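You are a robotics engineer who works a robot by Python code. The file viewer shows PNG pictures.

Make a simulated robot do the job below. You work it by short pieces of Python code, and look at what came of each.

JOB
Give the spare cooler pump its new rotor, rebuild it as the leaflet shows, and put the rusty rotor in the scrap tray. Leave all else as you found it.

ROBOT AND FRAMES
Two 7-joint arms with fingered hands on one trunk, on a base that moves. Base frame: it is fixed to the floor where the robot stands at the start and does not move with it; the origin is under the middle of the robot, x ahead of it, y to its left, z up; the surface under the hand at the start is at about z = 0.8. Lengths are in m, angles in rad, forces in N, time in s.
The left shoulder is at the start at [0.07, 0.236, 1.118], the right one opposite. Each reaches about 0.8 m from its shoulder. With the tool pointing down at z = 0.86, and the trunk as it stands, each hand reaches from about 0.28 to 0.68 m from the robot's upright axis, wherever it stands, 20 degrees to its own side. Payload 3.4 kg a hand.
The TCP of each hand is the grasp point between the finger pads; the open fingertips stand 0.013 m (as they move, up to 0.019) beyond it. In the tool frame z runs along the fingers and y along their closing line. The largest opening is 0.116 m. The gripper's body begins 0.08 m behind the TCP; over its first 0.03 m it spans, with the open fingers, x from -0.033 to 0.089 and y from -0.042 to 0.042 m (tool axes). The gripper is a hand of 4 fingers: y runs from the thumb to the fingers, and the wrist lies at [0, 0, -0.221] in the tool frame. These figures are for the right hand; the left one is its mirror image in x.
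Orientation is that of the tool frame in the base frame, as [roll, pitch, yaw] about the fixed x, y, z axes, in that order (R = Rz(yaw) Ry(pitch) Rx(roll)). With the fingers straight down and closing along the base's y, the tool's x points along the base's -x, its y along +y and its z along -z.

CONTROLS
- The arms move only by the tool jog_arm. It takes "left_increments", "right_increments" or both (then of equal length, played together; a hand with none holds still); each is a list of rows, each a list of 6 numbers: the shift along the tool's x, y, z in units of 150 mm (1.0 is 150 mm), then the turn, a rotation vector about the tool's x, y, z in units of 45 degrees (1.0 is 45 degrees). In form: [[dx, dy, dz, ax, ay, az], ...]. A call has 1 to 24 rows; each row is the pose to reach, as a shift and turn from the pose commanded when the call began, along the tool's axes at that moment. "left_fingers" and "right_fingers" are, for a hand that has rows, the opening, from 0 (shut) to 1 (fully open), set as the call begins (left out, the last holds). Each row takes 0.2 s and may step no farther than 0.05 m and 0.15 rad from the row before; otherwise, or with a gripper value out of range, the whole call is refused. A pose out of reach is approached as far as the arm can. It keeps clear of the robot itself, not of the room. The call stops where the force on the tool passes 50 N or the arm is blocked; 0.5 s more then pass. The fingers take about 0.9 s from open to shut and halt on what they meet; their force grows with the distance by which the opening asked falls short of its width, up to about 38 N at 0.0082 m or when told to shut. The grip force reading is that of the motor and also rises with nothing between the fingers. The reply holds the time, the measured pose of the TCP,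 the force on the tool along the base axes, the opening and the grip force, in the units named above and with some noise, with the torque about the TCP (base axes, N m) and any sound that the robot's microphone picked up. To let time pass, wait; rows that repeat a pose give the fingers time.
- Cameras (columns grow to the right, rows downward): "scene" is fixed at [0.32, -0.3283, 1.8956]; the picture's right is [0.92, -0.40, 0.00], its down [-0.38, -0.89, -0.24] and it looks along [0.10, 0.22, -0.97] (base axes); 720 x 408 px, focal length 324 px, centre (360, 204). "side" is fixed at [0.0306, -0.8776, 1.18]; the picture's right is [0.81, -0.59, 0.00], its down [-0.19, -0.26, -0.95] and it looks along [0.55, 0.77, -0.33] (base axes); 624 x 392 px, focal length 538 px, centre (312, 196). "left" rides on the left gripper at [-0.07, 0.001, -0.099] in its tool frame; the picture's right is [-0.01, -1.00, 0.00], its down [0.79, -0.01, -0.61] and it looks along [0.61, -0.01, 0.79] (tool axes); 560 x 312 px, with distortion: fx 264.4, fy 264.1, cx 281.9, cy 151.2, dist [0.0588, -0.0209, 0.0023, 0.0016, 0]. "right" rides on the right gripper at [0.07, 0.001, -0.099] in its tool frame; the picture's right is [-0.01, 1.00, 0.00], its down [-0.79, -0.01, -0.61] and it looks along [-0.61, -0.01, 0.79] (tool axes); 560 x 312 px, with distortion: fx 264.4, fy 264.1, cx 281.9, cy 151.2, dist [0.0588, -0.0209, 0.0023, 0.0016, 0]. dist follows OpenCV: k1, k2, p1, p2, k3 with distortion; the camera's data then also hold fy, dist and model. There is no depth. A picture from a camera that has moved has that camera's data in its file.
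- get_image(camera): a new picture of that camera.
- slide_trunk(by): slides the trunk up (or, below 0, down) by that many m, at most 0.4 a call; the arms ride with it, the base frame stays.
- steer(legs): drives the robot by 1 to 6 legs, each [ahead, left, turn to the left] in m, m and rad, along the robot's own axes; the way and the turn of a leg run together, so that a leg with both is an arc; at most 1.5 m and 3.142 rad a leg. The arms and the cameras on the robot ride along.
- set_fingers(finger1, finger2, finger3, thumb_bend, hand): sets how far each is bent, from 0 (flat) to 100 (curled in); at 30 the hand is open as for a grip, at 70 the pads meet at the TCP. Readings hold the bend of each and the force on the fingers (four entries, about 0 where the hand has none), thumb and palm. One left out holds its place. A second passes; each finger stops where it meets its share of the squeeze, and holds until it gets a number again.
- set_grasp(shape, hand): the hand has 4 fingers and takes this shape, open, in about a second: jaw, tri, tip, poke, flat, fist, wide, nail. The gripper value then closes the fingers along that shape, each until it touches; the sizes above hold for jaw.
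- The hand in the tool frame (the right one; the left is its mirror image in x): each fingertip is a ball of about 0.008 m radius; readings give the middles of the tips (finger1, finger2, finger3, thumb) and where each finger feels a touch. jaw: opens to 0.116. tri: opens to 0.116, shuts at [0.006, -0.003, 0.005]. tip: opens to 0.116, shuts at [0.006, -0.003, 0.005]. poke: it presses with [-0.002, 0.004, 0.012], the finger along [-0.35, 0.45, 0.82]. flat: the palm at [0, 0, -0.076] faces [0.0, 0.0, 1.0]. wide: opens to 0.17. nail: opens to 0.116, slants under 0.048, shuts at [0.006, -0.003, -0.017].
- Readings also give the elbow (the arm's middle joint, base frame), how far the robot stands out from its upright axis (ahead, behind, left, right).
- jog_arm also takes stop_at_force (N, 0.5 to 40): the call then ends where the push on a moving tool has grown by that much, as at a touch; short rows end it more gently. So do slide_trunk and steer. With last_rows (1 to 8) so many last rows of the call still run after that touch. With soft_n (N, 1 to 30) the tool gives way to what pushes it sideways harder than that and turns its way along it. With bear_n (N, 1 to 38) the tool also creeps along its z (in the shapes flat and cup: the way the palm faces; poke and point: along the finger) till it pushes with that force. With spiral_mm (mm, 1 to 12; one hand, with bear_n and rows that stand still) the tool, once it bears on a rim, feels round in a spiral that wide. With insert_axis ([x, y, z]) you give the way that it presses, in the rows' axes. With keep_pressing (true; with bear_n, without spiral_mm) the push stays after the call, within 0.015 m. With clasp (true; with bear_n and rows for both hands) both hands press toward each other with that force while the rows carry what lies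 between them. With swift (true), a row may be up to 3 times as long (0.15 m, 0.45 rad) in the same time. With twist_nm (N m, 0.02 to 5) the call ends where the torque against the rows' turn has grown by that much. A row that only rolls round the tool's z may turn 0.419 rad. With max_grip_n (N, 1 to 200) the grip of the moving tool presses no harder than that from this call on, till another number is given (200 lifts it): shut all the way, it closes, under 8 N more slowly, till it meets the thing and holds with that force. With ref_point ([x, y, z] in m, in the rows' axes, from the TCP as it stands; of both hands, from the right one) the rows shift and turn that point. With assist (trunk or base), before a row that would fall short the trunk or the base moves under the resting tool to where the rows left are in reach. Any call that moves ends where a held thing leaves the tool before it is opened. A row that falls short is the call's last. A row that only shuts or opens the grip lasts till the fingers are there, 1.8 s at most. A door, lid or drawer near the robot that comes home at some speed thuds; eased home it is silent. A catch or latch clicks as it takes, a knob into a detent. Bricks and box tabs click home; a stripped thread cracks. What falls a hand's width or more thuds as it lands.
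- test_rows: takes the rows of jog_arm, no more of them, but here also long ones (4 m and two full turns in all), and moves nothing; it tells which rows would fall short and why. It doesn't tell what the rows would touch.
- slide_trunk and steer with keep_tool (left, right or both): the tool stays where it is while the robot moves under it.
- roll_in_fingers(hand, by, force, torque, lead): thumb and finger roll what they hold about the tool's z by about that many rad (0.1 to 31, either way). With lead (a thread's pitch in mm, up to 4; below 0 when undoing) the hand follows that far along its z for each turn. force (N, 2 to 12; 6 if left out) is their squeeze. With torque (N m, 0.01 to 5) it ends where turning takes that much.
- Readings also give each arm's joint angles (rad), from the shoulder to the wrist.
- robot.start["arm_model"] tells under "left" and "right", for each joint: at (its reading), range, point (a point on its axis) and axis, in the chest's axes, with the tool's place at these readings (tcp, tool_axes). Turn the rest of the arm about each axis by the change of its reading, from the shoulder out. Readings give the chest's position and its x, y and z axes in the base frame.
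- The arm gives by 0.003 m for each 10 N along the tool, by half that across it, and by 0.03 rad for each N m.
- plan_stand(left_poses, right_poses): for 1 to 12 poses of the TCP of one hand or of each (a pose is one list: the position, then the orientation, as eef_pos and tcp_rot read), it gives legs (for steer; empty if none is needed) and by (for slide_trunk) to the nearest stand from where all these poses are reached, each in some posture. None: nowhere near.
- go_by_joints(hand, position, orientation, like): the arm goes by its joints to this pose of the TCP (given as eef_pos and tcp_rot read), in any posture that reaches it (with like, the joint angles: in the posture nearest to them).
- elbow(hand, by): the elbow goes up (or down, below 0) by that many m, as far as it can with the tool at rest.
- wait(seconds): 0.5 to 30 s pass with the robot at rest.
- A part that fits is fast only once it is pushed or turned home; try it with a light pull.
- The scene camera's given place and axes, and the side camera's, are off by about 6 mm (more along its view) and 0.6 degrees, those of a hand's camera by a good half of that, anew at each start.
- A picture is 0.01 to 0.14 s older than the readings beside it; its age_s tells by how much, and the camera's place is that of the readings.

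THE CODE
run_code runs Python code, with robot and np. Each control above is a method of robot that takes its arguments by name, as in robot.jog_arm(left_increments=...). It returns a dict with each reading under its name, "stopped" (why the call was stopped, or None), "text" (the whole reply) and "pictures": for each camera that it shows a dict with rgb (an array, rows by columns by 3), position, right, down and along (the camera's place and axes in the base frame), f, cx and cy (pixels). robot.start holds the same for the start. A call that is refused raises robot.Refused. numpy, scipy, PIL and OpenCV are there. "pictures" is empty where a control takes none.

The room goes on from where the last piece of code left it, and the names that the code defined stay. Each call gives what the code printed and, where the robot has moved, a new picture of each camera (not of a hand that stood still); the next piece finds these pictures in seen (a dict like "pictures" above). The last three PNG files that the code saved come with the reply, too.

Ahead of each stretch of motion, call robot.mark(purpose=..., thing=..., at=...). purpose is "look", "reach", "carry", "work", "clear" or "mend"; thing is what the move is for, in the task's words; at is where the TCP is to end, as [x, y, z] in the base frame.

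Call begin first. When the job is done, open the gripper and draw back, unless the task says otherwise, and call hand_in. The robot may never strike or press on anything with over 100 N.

Request:
begin()

```text
The code runs in /workdir/runs/start0.
time: 0.0
left_eef_pos: [0.3363, 0.4722, 1.0201]
left_tcp_rot: [-3.14, 0.001, 3.14]
left_ft_force: [0.5, 0.7, 0.4]
left_torque: [0.03, -0.02, 0.0]
left_finger_gap: 0.1159
left_gripper_force: 0.1
left_shape: jaw
left_bend: [30.0, 30.0, 30.0, 30.0]
left_finger forces: [0.0, 0.0, 0.0, 0.0, 0.1, 0.0]
left_fingertips: [[-0.0189, 0.0663, 0.0052], [0.0195, 0.0663, 0.0054], [0.0195, -0.067, 0.0042], [-0.0183, -0.0658, 0.0045]]
left_joint angles: [0.527, 2.086, -0.443, 1.936, -1.11, 1.539, -1.457]
left_elbow: [0.0315, 0.4794, 1.2376]
right_eef_pos: [0.4088, -0.1582, 1.0451]
right_tcp_rot: [-3.141, -0.003, -3.14]
right_ft_force: [-0.8, -0.5, -0.8]
right_torque: [-0.01, 0.0, 0.05]
right_finger_gap: 0.1162
right_gripper_force: 0.0
right_shape: jaw
right_bend: [30.0, 30.0, 30.0, 30.0]
right_finger forces: [0.0, 0.0, 0.0, 0.0, 0.1, 0.0]
right_fingertips: [[0.0184, 0.0659, 0.0044], [-0.0193, 0.0659, 0.0053], [-0.0189, -0.066, 0.0047], [0.0185, -0.0659, 0.0047]]
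right_joint angles: [1.583, 0.754, -1.103, 1.929, -1.384, 2.011, 2.789]
right_elbow: [0.2892, -0.4058, 1.1331]
trunk travel left (down, up): [-0.625, 0.315]
robot x, y, heading: [0.0002, -0.0026, 0.002]
stands out: [0.455, 0.263, 0.552, 0.476]
chest position: [0.0019, 0.0016, 1.1181]
chest axes: [[1.0, 0.0, -0.0019], [0.0, 1.0, -0.0008], [0.0019, 0.0008, 1.0]]
at 0 s; pictures: scene, right, left, side
```

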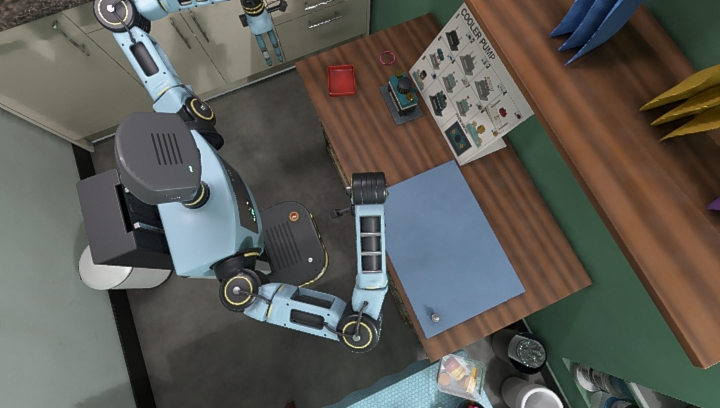

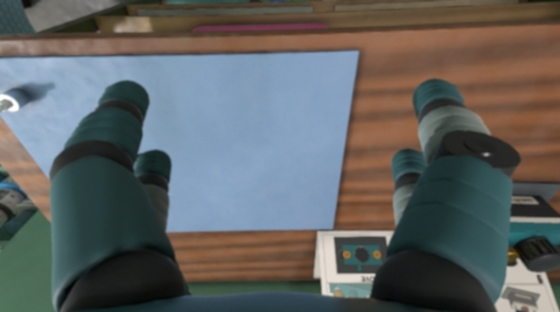

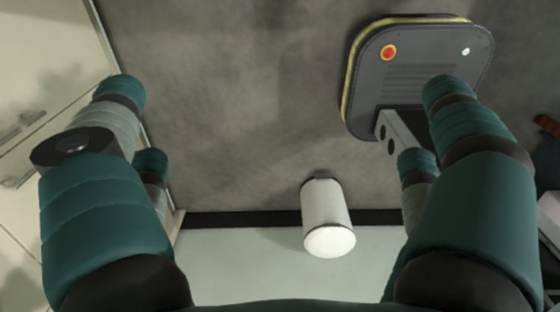

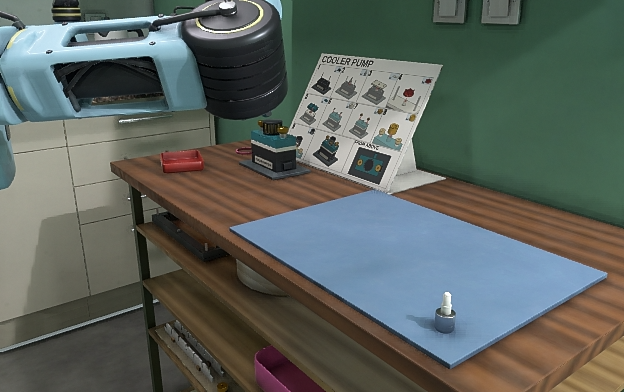

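```python
from PIL import Image
import cv2, json
print(robot.start.keys())
P=robot.start['pictures']
for k,v in P.items():
    print(k,{a:(b if a!='rgb' else b.shape) for a,b in v.items()})
def crop(p,box,s,name):
    rgb=p['rgb'] if isinstance(p,dict) else p
    im=Image.fromarray(np.asarray(rgb).astype(np.uint8)).crop(box)
    im=im.resize((int(im.width*s),int(im.height*s)),Image.BICUBIC); im.save(name)
crop(P['scene'],(310,0,550,180),6,'a.png')
crop(P['side'],(220,40,460,200),6,'b.png')
print(robot.start['arm_model'])
```

```text
dict_keys(['stopped', 'text', 'time', 'left_eef_pos', 'left_tcp_rot', 'left_ft_force', 'left_torque', 'left_finger_gap', 'left_gripper_force', 'left_shape', 'left_bend', 'left_finger forces', 'left_fingertips', 'left_joint angles', 'left_elbow', 'right_eef_pos', 'right_tcp_rot', 'right_ft_force', 'right_torque', 'right_finger_gap', 'right_gripper_force', 'right_shape', 'right_bend', 'right_finger forces', 'right_fingertips', 'right_joint angles', 'right_elbow', 'trunk travel left (down, up)', 'robot x, y, heading', 'stands out', 'chest position', 'chest axes', 'pictures', 'arm_model'])
scene {'position': array([ 0.32  , -0.3283,  1.8956]), 'right': array([ 0.9181, -0.3963,  0.    ]), 'down': array([-0.3845, -0.8909, -0.2419]), 'along': array([ 0.0959,  0.2221, -0.9703]), 'f': 323.9, 'cx': 360.0, 'cy': 204.0, 'age_s': 0.029, 'rgb': (408, 720, 3)}
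right {'position': array([ 0.3397, -0.1578,  1.1459]), 'right': array([ 8.6e-03,  1.0e+00, -1.0e-04]), 'down': array([ 0.795 , -0.0067,  0.6066]), 'along': array([ 0.6065, -0.0053, -0.795 ]), 'f': 264.4, 'cx': 281.9, 'cy': 151.2, 'fy': 264.1, 'dist': array([ 0.0588, -0.0209,  0.0023,  0.0016,  0.    ]), 'model': 'radial', 'age_s': 0.021, 'rgb': (312, 560, 3)}
left {'position': array([0.4072, 0.4717, 1.1182]), 'right': array([ 0.0092, -1.    ,  0.0011]), 'down': array([-0.7952, -0.0066,  0.6062]), 'along': array([-0.6062, -0.0064, -0.7953]), 'f': 264.4, 'cx': 281.9, 'cy': 151.2, 'fy': 264.1, 'dist': array([ 0.0588, -0.0209,  0.0023,  0.0016,  0.    ]), 'model': 'radial', 'age_s': 0.042, 'rgb': (312, 560, 3)}
side {'position': array([ 0.0306, -0.8776,  1.18  ]), 'right': array([ 0.8103, -0.5861,  0.    ]), 'down': array([-0.1912, -0.2643, -0.9453]), 'along': array([ 0.554 ,  0.766 , -0.3262]), 'f': 538.5, 'cx': 312.0, 'cy': 196.0, 'age_s': 0.031, 'rgb': (392, 624, 3)}
{'left': {'at': [0.52639, 2.08514, -0.44314, 1.93592, -1.10985, 1.53955, -1.45752], 'range': [[-1.15192, 2.96706], [-0.40143, 2.56563], [-2.56563, 2.56563], [0.03491, 2.51327], [-2.86234, 2.86234], [-2.00713, 2.00713], [-3.00197, 3.00197]], 'point': [[0.0678, 0.1682, 0.0004], [0.0678, 0.2351, 0.0004], [0.0475, 0.3065, 0.0353], [0.0278, 0.4792, 0.1206], [0.1275, 0.4936, 0.1307], [0.3325, 0.4701, 0.125], [0.3327, 0.4701, 0.07]], 'axis': [[0.0, -1.0, -0.0008], [0.8637, -0.0004, 0.5041], [0.248, -0.8703, -0.4256], [0.0262, 0.4452, -0.8951], [-0.9931, 0.1138, 0.0275], [0.1139, 0.9935, 0.0006], [-0.0037, -0.0001, 1.0]], 'slides': [False, False, False, False, False, False, False], 'tcp': [0.3333, 0.4702, -0.0964], 'tool_axes': [[-1.0, 0.0009, -0.0037], [0.0009, 1.0, 0.0002], [0.0037, 0.0001, -1.0]]}, 'right': {'at':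 [1.58319, 0.75433, -1.1034, 1.92929, -1.3837, 2.01027, 2.78973], 'range': [[-1.15192, 2.96706], [-0.40143, 2.56563], [-2.56563, 2.56563], [0.03491, 2.51327], [-2.86234, 2.86234], [-2.00713, 2.00713], [-3.00197, 3.00197]], 'point': [[0.0678, -0.1701, 0.0001], [0.0678, -0.237, 0.0], [0.1276, -0.2932, 0.0008], [0.2845, -0.4057, 0.0159], [0.3403, -0.3351, 0.0623], [0.4044, -0.1598, 0.1504], [0.4046, -0.1598, 0.0954]], 'axis': [[0.0, -1.0, -0.0008], [0.0144, 0.0008, -0.9999], [0.7287, -0.6848, 0.0099], [-0.3214, -0.3291, 0.8879], [0.3107, 0.8491, 0.4272], [-0.9387, 0.3447, -0.0025], [0.003, 0.0009, -1.0]], 'slides': [False, False, False, False, False, False, False], 'tcp': [0.4051, -0.1596, -0.071], 'tool_axes': [[-1.0, 0.0, -0.003], [0.0, 1.0, 0.0009], [0.003, 0.0009, -1.0]]}}
at 0 s; pictures: a.png, b.png
```

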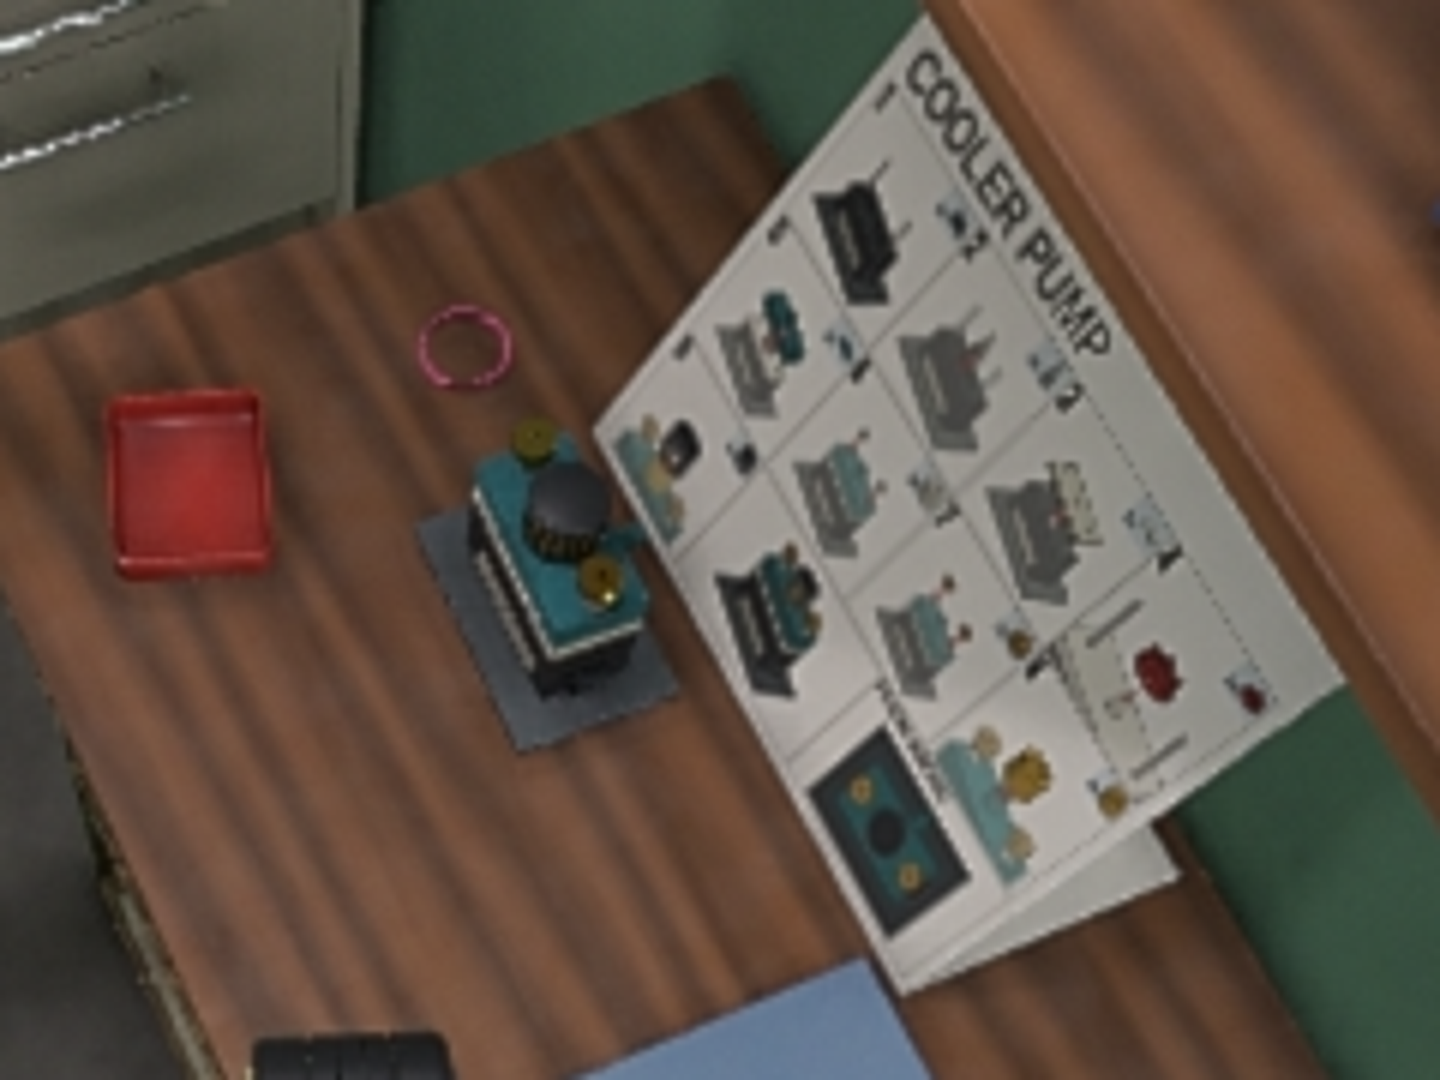

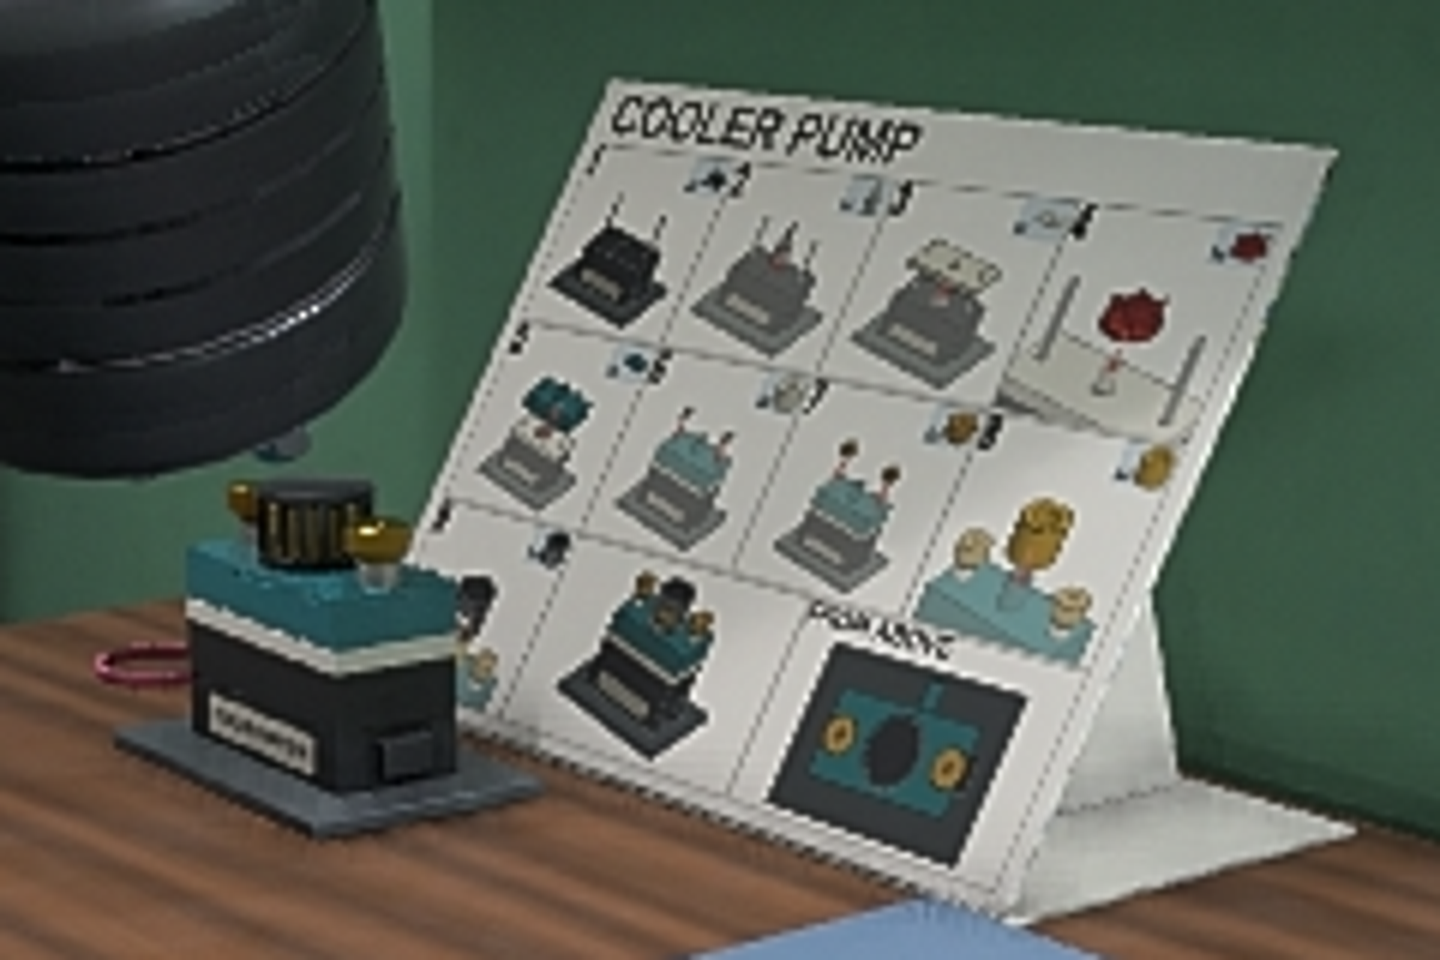

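```python
def grab(cam,n=1):
    acc=None
    for i in range(n):
        r=robot.get_image(camera=cam)
        p=r['pictures'][cam]
        a=p['rgb'].astype(np.float32)
        acc=a if acc is None else acc+a
    p=dict(p); p['rgb']=(acc/n); return p
S=grab('scene',10); D=grab('side',10); R0=grab('right',6)
def ray(p,u,v):
    if 'dist' in p:
        K=np.array([[p['f'],0,p['cx']],[0,p['fy'],p['cy']],[0,0,1]])
        xy=cv2.undistortPoints(np.array([[[u,v]]],dtype=np.float64),K,np.array(p['dist'],dtype=np.float64))[0,0]
    else:
        xy=[(u-p['cx'])/p['f'],(v-p['cy'])/p['f']]
    d=np.array(p['along'])+xy[0]*np.array(p['right'])+xy[1]*np.array(p['down'])
    return np.array(p['position']),d/np.linalg.norm(d)
def onz(p,u,v,z):
    o,d=ray(p,u,v); return o+d*(z-o[2])/d[2]
def tri(*obs):
    A=np.zeros((3,3));b=np.zeros(3);rs=[]
    for p,u,v in obs:
        o,d=ray(p,u,v);M=np.eye(3)-np.outer(d,d);A+=M;b+=M@o;rs.append((o,M))
    x=np.linalg.solve(A,b)
    return x,[round(float(np.linalg.norm(M@(x-o))),4) for o,M in rs]
def proj(p,X):
    X=np.array(X)-np.array(p['position'])
    c=np.array([X@p['right'],X@p['down'],X@p['along']])
    x,y=c[0]/c[2],c[1]/c[2]
    if 'dist' in p:
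        k1,k2,p1,p2,k3=p['dist'];r2=x*x+y*y;g=1+k1*r2+k2*r2*r2+k3*r2**3
        x,y=x*g+2*p1*x*y+p2*(r2+2*x*x),y*g+p1*(r2+2*y*y)+2*p2*x*y
        return np.array([p['cx']+p['f']*x,p['cy']+p['fy']*y])
    return np.array([p['cx']+p['f']*x,p['cy']+p['f']*y])
np.set_printoptions(precision=4,suppress=True)
crop(D,(230,95,330,185),12,'a.png')
crop(D,(400,270,490,350),12,'b.png')
crop(R0,(0,0,560,312),2.5,'c.png')
print('cap top',tri((S,310+568/6,500/6),(D,220+315/6,40+488/6)))
print('nut near',tri((S,310+602/6,578/6),(D,220+378/6,40+528/6)))
print('base corner front right',tri((S,310+522/6,752/6),(D,220+322/6,40+825/6)))
print('base corner back right',tri((S,310+678/6,692/6),(D,220+540/6,40+785/6)))
print('base corner front left',tri((S,310+416/6,526/6),(D,220+115/6,40+738/6)))
print('rotor',tri((S,437,318),(D,446,294)))
for n,a,b in [('mat NR',(427,338),(452,364)),('mat FR',(525,291),(607,273)),('mat FL',(454,160),(374,190))]:
    print(n,tri((S,*a),(D,*b)))
print('tray',tri((S,341.5,80.5),(D,181,158)))
```

```text
cap top (array([0.7176, 0.2253, 0.9252]), [0.0064, 0.0064])
nut near (array([0.717 , 0.1771, 0.9171]), [0.0067, 0.0067])
base corner front right (array([0.6645, 0.1414, 0.8129]), [0.0056, 0.0056])
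base corner back right (array([0.7697, 0.1415, 0.8112]), [0.0066, 0.0066])
base corner front left (array([0.6691, 0.313 , 0.8083]), [0.0071, 0.0071])
rotor (array([ 0.495 , -0.51  ,  0.8596]), [0.0008, 0.0008])
mat NR (array([ 0.4493, -0.5608,  0.8101]), [0.0011, 0.0011])
mat FR (array([ 0.7997, -0.556 ,  0.8151]), [0.0011, 0.0011])
mat FL (array([ 0.7942, -0.0613,  0.8121]), [0.0059, 0.0059])
tray (array([0.5446, 0.3879, 0.8245]), [0.0079, 0.0079])
at 0 s; pictures: a.png, b.png, c.png
```

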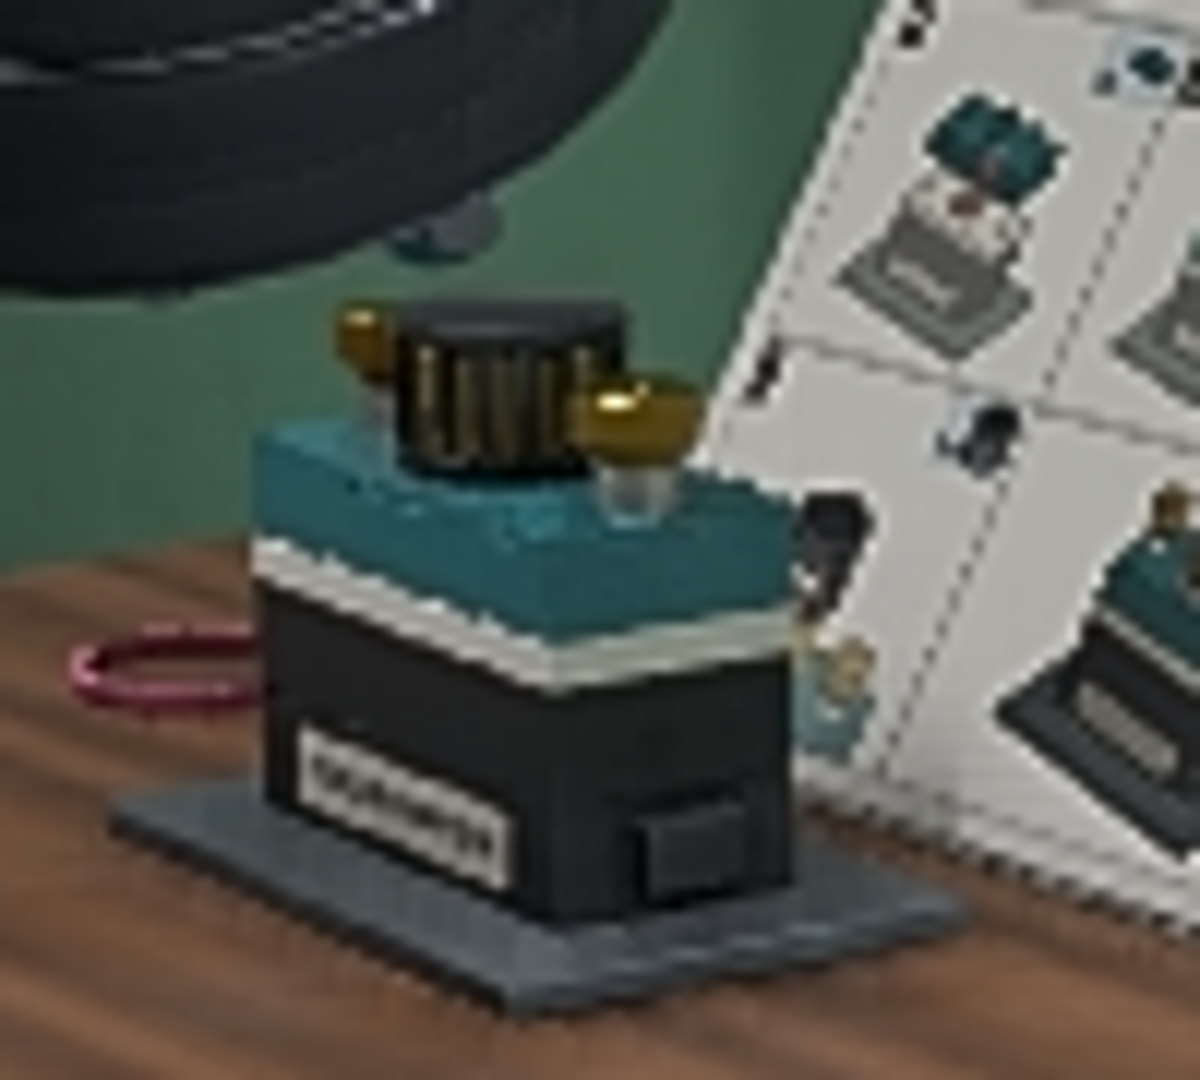

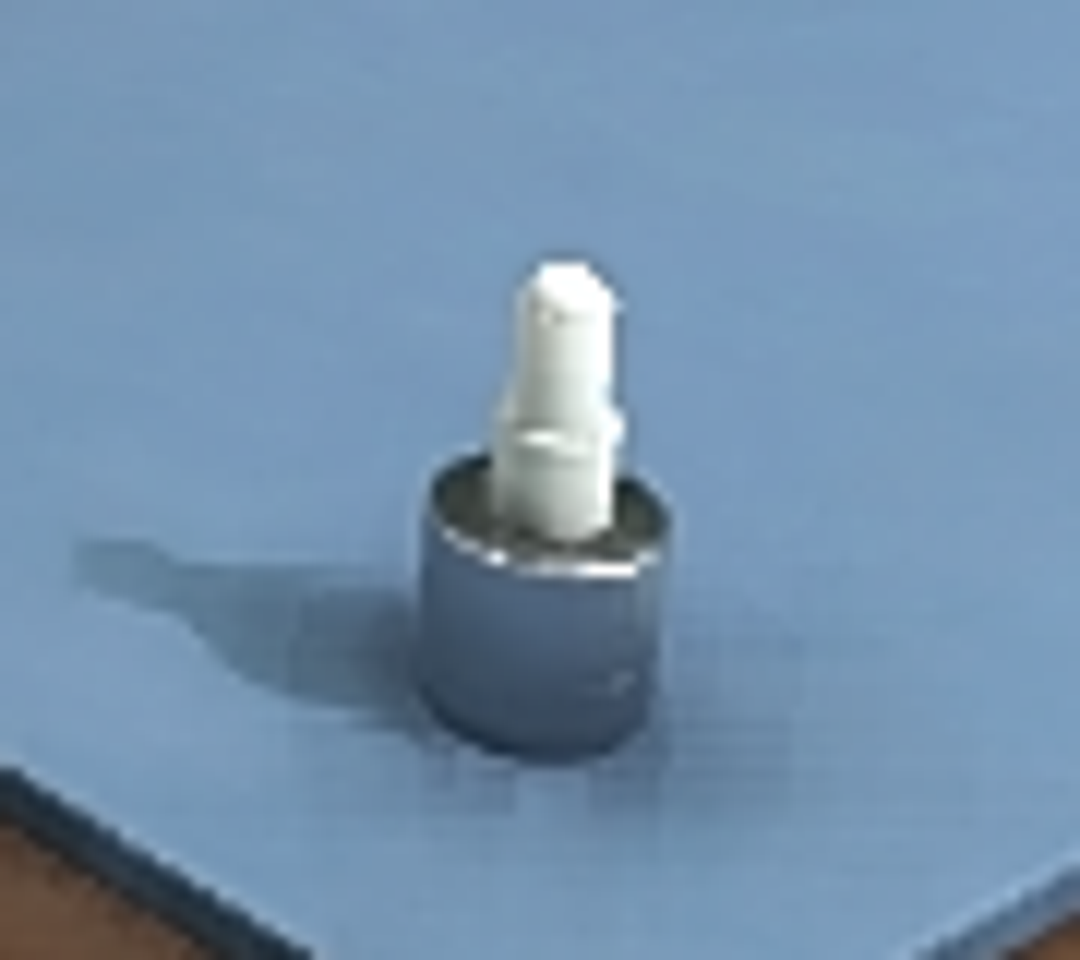

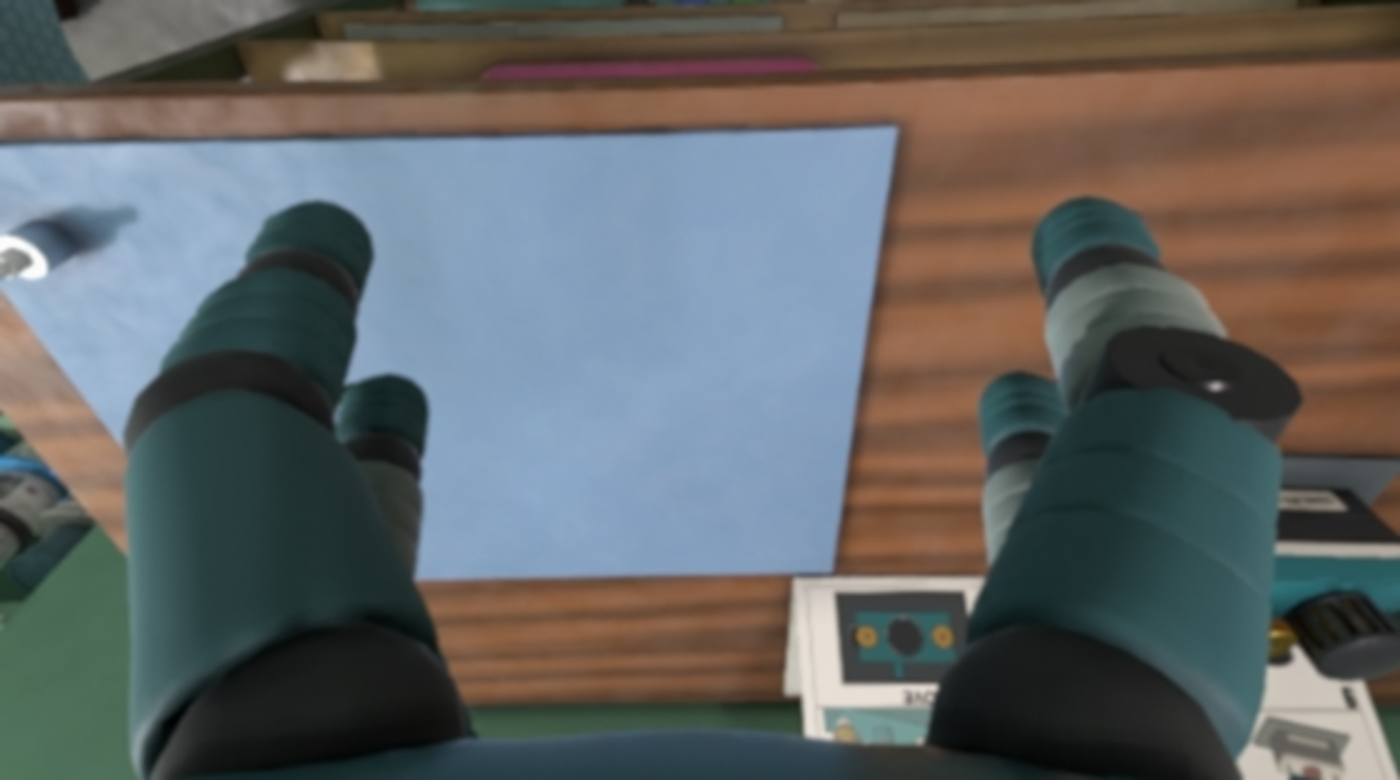

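```python
crop(S,(150,130,450,380),4.5,'a.png')
crop(D,(90,130,400,392),4,'b.png')
for z in (0.1,0.2,0.3):
    print(z,[onz(S,u,v,z) for u,v in [(328,255),(320,225),(300,203),(325,275),(295,286)]])
print('edge',onz(S,296,64,0.805),onz(S,431,360,0.805),onz(S,591,284,0.805),onz(S,431,13,0.805))
print('leaflet', tri((S,310+925/6,15/6),(D,220+612/6,40+78/6)), tri((S,310+1345/6,682/6),(D,220+1338/6,40+150/6)), tri((S,310+903/6,993/6),(D,220+1003/6,40+922/6)))
print('leaflet BL',onz(S,310+594/6,430/6,0.808))
dn=[np.pi,0,np.pi]
print(robot.plan_stand(left_poses=[[0.717,0.225,0.93]+dn,[0.545,0.388,0.86]+dn]))
print(robot.plan_stand(right_poses=[[0.717,0.27,0.93]+dn,[0.717,0.27,1.0]+dn,[0.495,-0.51,0.83]+dn]))
print(robot.plan_stand(left_poses=[[0.717,0.225,0.85]+dn],right_poses=[[0.717,0.27,0.93]+dn,[0.717,0.27,1.0]+dn,[0.495,-0.51,0.83]+dn]))
```

```text
0.1 [array([ 0.2214, -0.1129,  0.1   ]), array([0.2428, 0.0601, 0.1   ]), array([0.1848, 0.2241, 0.1   ]), array([ 0.1663, -0.2061,  0.1   ]), array([-0.0032, -0.1959,  0.1   ])]
0.2 [array([ 0.2269, -0.1249,  0.2   ]), array([0.2471, 0.0385, 0.2   ]), array([0.1924, 0.1933, 0.2   ]), array([ 0.1749, -0.2129,  0.2   ]), array([ 0.0148, -0.2032,  0.2   ])]
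0.3 [array([ 0.2324, -0.1369,  0.3   ]), array([0.2514, 0.0168, 0.3   ]), array([0.1999, 0.1626, 0.3   ]), array([ 0.1834, -0.2197,  0.3   ]), array([ 0.0328, -0.2106,  0.3   ])]
edge [0.4216 0.5352 0.805 ] [ 0.4324 -0.6232  0.805 ] [ 1.0143 -0.6254  0.805 ] [1.0103 0.5421 0.805 ]
leaflet (array([0.9465, 0.3283, 1.071 ]), [0.0083, 0.0083]) (array([ 0.952 , -0.0898,  1.0708]), [0.0053, 0.0053]) (array([ 0.8077, -0.0882,  0.8084]), [0.0057, 0.0057])
leaflet BL [0.8091 0.3283 0.808 ]
{'stopped': None, 'text': 'legs: [[0.15, 0.0, 0.0], [0.0, 0.0, -0.262]]\nby: 0.0', 'legs': [[0.15, 0.0, 0.0], [0.0, 0.0, -0.262]], 'by': 0.0, 'pictures': {}}
{'stopped': None, 'text': 'legs: [[0.15, 0.0, 0.0], [0.0, 0.0, 1.047]]\nby: 0.0', 'legs': [[0.15, 0.0, 0.0], [0.0, 0.0, 1.047]], 'by': 0.0, 'pictures': {}}
{'stopped': None, 'text': 'legs: None\nby: None', 'legs': None, 'by': None, 'pictures': {}}
at 0 s; pictures: scene, side, a.png, b.png
```

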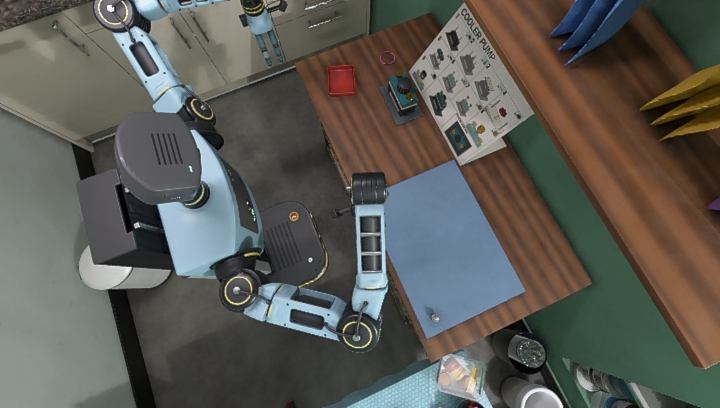

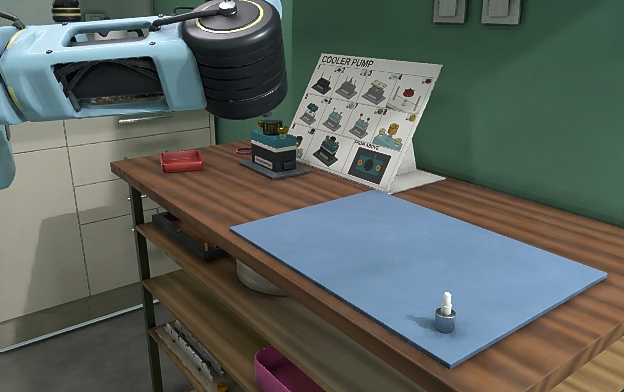

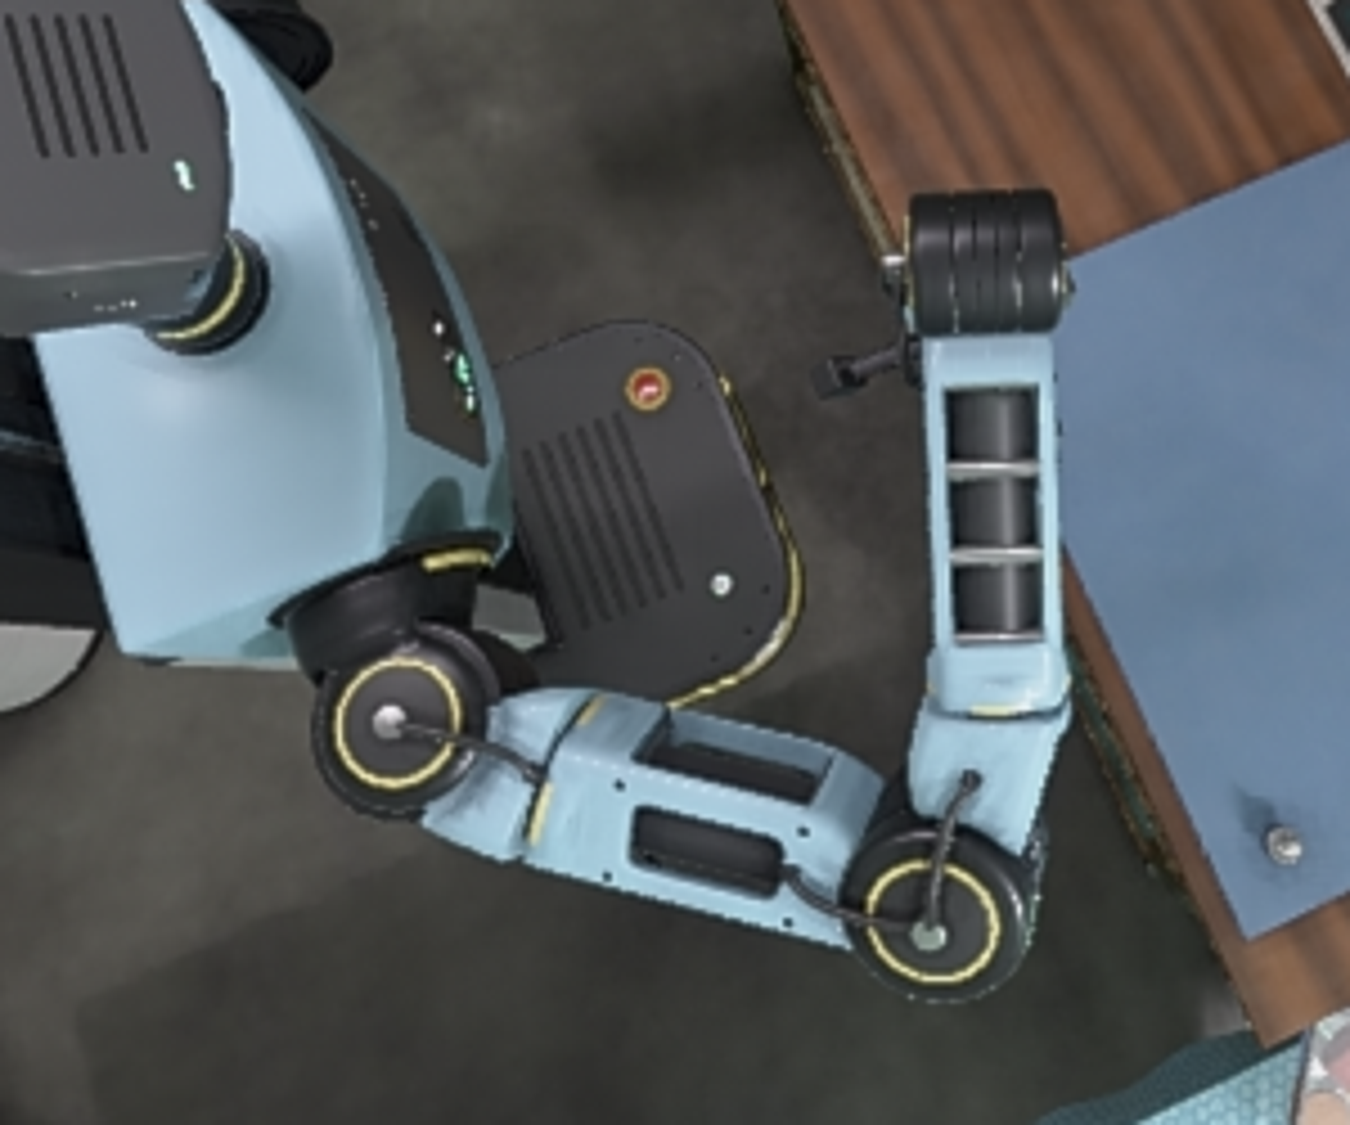

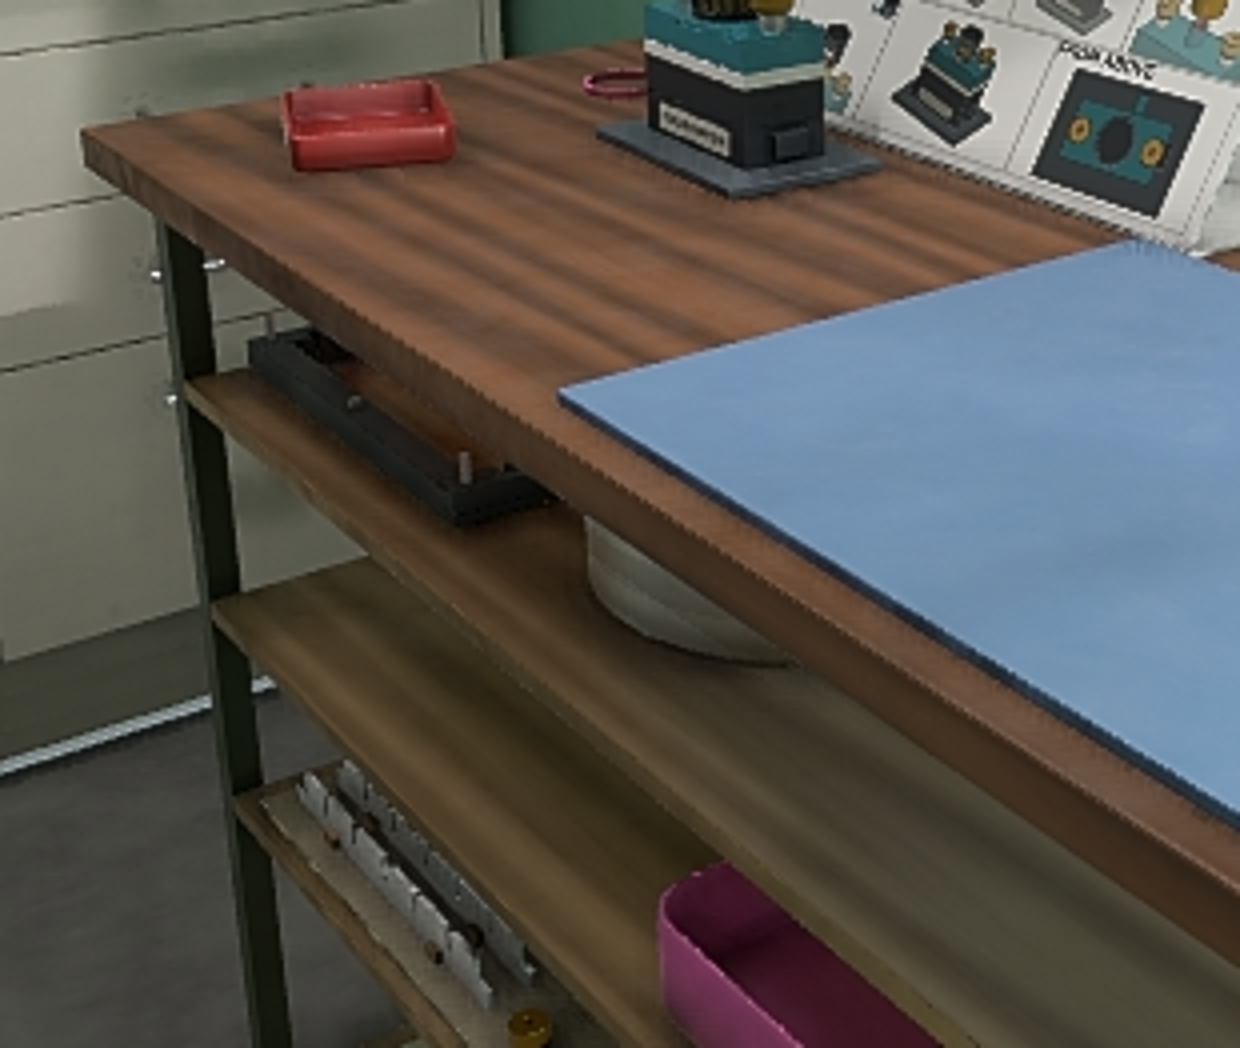

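```python
from scipy.spatial.transform import Rotation as Rot
from scipy.optimize import least_squares
print('cab floor',onz(S,94,143,0),onz(S,200,98,0),onz(S,296,70,0))
print('counter edge',[onz(S,u,v,z) for z in (0.9,) for u,v in [(0,33),(90,3)]])
for z in (1.3,1.4,1.5): print('shelf',z,onz(S,467,0,z),onz(S,535,115,z),onz(S,695,362,z),onz(S,720,368,z))
print('side top',[ (lambda o,d:o+d*(x-o[0])/d[0])(*ray(D,u,0)) for x,u in [(0.75,300),(0.8,400),(1.02,480)]])
AM=robot.start['arm_model']
def fk(side,q):
    m=AM[side];T=np.eye(4);pts=[]
    for i in range(7):
        a=np.array(m['axis'][i]);a=a/np.linalg.norm(a);p=np.array(m['point'][i])
        pts.append((T@np.r_[p,1])[:3])
        Rm=Rot.from_rotvec(a*(q[i]-m['at'][i])).as_matrix()
        A=np.eye(4);A[:3,:3]=Rm;A[:3,3]=p-Rm@p;T=T@A
    return (T@np.r_[m['tcp'],1])[:3],T[:3,:3]@np.array(m['tool_axes']).T,pts
def Rz(a): return Rot.from_euler('z',a).as_matrix()
RD=np.diag([-1.,1,-1])
def Rdown(yawdeg): return Rz(np.radians(yawdeg))@RD
def ik(side,pos,Rm,base,q0,cz=1.118):
    B=Rz(base[2]);p=B.T@(np.array(pos)-np.array([base[0],base[1],cz]));Rt=B.T@Rm
    rg=np.array(AM[side]['range'])
    def f(q):
        a,b,_=fk(side,q);return np.r_[(a-p)*100,Rot.from_matrix(b@Rt.T).as_rotvec()*30,0.05*(q-q0)]
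    s=least_squares(f,np.clip(q0,rg[:,0]+.06,rg[:,1]-.06),bounds=(rg[:,0]+.05,rg[:,1]-.05))
    a,b,pts=fk(side,s.x)
    return s.x,np.linalg.norm(a-p),np.linalg.norm(Rot.from_matrix(b@Rt.T).as_rotvec()),B@pts[3]+np.array([base[0],base[1],cz])
qr=np.array(AM['right']['at'])
for base in [(0.125,0.13,np.radians(25)),(0.13,0.17,np.radians(20))]:
    print(base)
    for nm,p,y in [('pump',(0.717,0.225,0.91),90),('far nut',(0.717,0.272,0.91),90),('hi',(0.717,0.272,1.0),90),('lo',(0.717,0.225,0.86),90),('tray',(0.545,0.388,0.84),90),('mat1',(0.55,-0.12,0.82),90),('mat2',(0.72,-0.12,0.82),90),('mat3',(0.65,-0.25,0.82),90),('rotor',(0.495,-0.51,0.84),0),('rotor90',(0.495,-0.51,0.84),90)]:
        q,e,er,el=ik('right',p,Rdown(y),base,np.array([1.58,0.75,-1.1,1.3,-1.4,1.7,1.5]));print(nm,q.round(2),round(e,4),round(er,3),el.round(2))
```

```text
cab floor [-0.8805  1.1381  0.    ] [-0.1731  1.1808  0.    ] [0.4802 1.1289 0.    ]
counter edge [array([-0.5326,  1.0103,  0.9   ]), array([-0.203 ,  1.0134,  0.9   ])]
shelf 1.3 [0.787  0.1467 1.3   ] [ 0.7797 -0.1617  1.3   ] [ 0.7895 -0.6689  1.3   ] [ 0.8223 -0.6932  1.3   ]
shelf 1.4 [0.7086 0.0669 1.4   ] [ 0.7025 -0.1897  1.4   ] [ 0.7107 -0.6117  1.4   ] [ 0.738  -0.6319  1.4   ]
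shelf 1.5 [ 0.6302 -0.0128  1.5   ] [ 0.6253 -0.2177  1.5   ] [ 0.6318 -0.5545  1.5   ] [ 0.6536 -0.5707  1.5   ]
side top [array([0.75  , 0.1622, 1.2012]), array([ 0.8   , -0.0976,  1.1982]), array([ 1.02  , -0.1106,  1.2002])]
(0.125, 0.13, np.float64(0.4363323129985824))
pump [ 1.5   0.46 -1.4   1.16 -1.69  1.67  1.12] 0.0 0.0 [ 0.56 -0.04  1.1 ]
far nut [ 1.52  0.27 -1.42  0.93 -1.69  1.65  1.09] 0.0 0.0 [0.55 0.02 1.11]
hi [ 1.68  0.22 -1.38  0.83 -1.64  1.8   1.05] 0.0 0.0 [0.55 0.03 1.15]
lo [ 1.42  0.46 -1.43  1.15 -1.72  1.58  1.12] 0.0 0.0 [ 0.56 -0.04  1.08]
tray [ 1.4  -0.   -1.52  1.14 -1.75  1.55  1.58] 0.0 0.0 [0.52 0.08 1.07]
mat1 [ 1.23  1.91 -1.58  2.33 -1.72  1.26  0.88] 0.0 0.0 [ 0.35 -0.32  1.14]
mat2 [ 1.22  1.42 -1.41  1.59 -1.63  1.39  0.62] 0.0 0.0 [ 0.46 -0.27  1.1 ]
mat3 [ 1.28  1.82 -1.58  1.73 -1.54  1.28  0.34] 0.0 0.0 [ 0.37 -0.32  1.13]
rotor [ 1.54  2.22 -1.75  1.24 -1.49  1.38  1.02] 0.0 0.0 [ 0.26 -0.33  1.12]
rotor90 [ 1.57  2.23 -1.75  1.24 -1.51  1.39 -0.55] 0.0 0.0 [ 0.25 -0.33  1.11]
(0.13, 0.17, np.float64(0.3490658503988659))
pump [ 1.5   0.45 -1.41  1.19 -1.68  1.67  1.08] 0.0 0.0 [ 0.55 -0.03  1.1 ]
far nut [ 1.52  0.27 -1.42  0.99 -1.69  1.66  1.06] 0.0 0.0 [0.54 0.02 1.11]
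hi [ 1.67  0.22 -1.37  0.9  -1.63  1.81  1.03] 0.0 0.0 [0.54 0.03 1.15]
lo [ 1.42  0.45 -1.44  1.18 -1.72  1.58  1.07] 0.0 0.0 [ 0.55 -0.03  1.08]
tray [ 1.39  0.02 -1.53  1.26 -1.75  1.56  1.58] 0.0 0.0 [0.52 0.08 1.07]
mat1 [ 1.23  1.86 -1.56  2.26 -1.7   1.27  0.77] 0.0 0.0 [ 0.32 -0.3   1.13]
mat2 [ 1.22  1.34 -1.39  1.51 -1.64  1.41  0.52] 0.0 0.0 [ 0.45 -0.24  1.09]
mat3 [ 1.25  1.72 -1.53  1.61 -1.54  1.3   0.24] 0.0 0.0 [ 0.36 -0.29  1.12]
rotor [ 1.51  2.01 -1.77  1.02 -1.42  1.37  0.91] 0.0 0.0 [ 0.28 -0.3   1.12]
rotor90 [ 1.55  2.02 -1.78  1.02 -1.45  1.39 -0.66] 0.0 0.0 [ 0.28 -0.3   1.11]
at 0 s; pictures: none, as the robot has not moved
```

```python
th=np.radians(22)
V=np.array([[np.sin(th)/th,-(1-np.cos(th))/th],[(1-np.cos(th))/th,np.sin(th)/th]])
al=np.linalg.solve(V,[0.125,0.163]);print(al)
robot.mark(purpose='reach',thing='cooler pump',at=[0.563,0.167,1.045])
r=robot.steer(legs=[[float(al[0]),float(al[1]),float(th)]])
print(r['text'])
R1=grab('right',8)
im=Image.fromarray(R1['rgb'].astype(np.uint8)).rotate(180).resize((1680,936),Image.BICUBIC);im.save('a.png')
```

```text
[0.1548 0.137 ]
time: 2.3
left_eef_pos: [0.2612, 0.7243, 1.0208]
left_tcp_rot: [-3.141, -0.002, -2.759]
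left_ft_force: [0.0, -0.4, -0.3]
left_torque: [0.0, 0.04, 0.02]
left_finger_gap: 0.1159
left_gripper_force: 0.1
left_shape: jaw
left_bend: [30.0, 30.0, 30.0, 30.0]
left_finger forces: [0.0, 0.1, 0.0, 0.1, 0.1, 0.0]
left_fingertips: [[-0.0189, 0.0663, 0.0052], [0.0195, 0.0663, 0.0054], [0.0195, -0.067, 0.0042], [-0.0183, -0.0658, 0.0045]]
left_joint angles: [0.525, 2.084, -0.442, 1.936, -1.11, 1.541, -1.457]
left_elbow: [-0.0265, 0.6214, 1.2372]
right_eef_pos: [0.5635, 0.1683, 1.046]
right_tcp_rot: [-3.141, 0.0, -2.76]
right_ft_force: [-0.6, 0.3, 0.3]
right_torque: [0.01, 0.0, 0.02]
right_finger_gap: 0.1162
right_gripper_force: 0.1
right_shape: jaw
right_bend: [30.0, 30.0, 30.0, 30.0]
right_finger forces: [0.1, 0.0, 0.0, 0.1, 0.1, 0.0]
right_fingertips: [[0.0184, 0.0659, 0.0044], [-0.0193, 0.0659, 0.0053], [-0.0189, -0.066, 0.0047], [0.0185, -0.0659, 0.0047]]
right_joint angles: [1.583, 0.754, -1.103, 1.929, -1.384, 2.011, 2.791]
right_elbow: [0.5449, -0.1062, 1.1347]
trunk travel left (down, up): [-0.625, 0.315]
robot x, y, heading: [0.1264, 0.164, 0.378]
stands out: [0.454, 0.263, 0.551, 0.476]
chest position: [0.1259, 0.1638, 1.1188]
chest axes: [[0.9277, 0.3732, -0.0015], [-0.3732, 0.9277, -0.0004], [0.0012, 0.0009, 1.0]]
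at 2 s; pictures: scene, right, left, side, a.png
```

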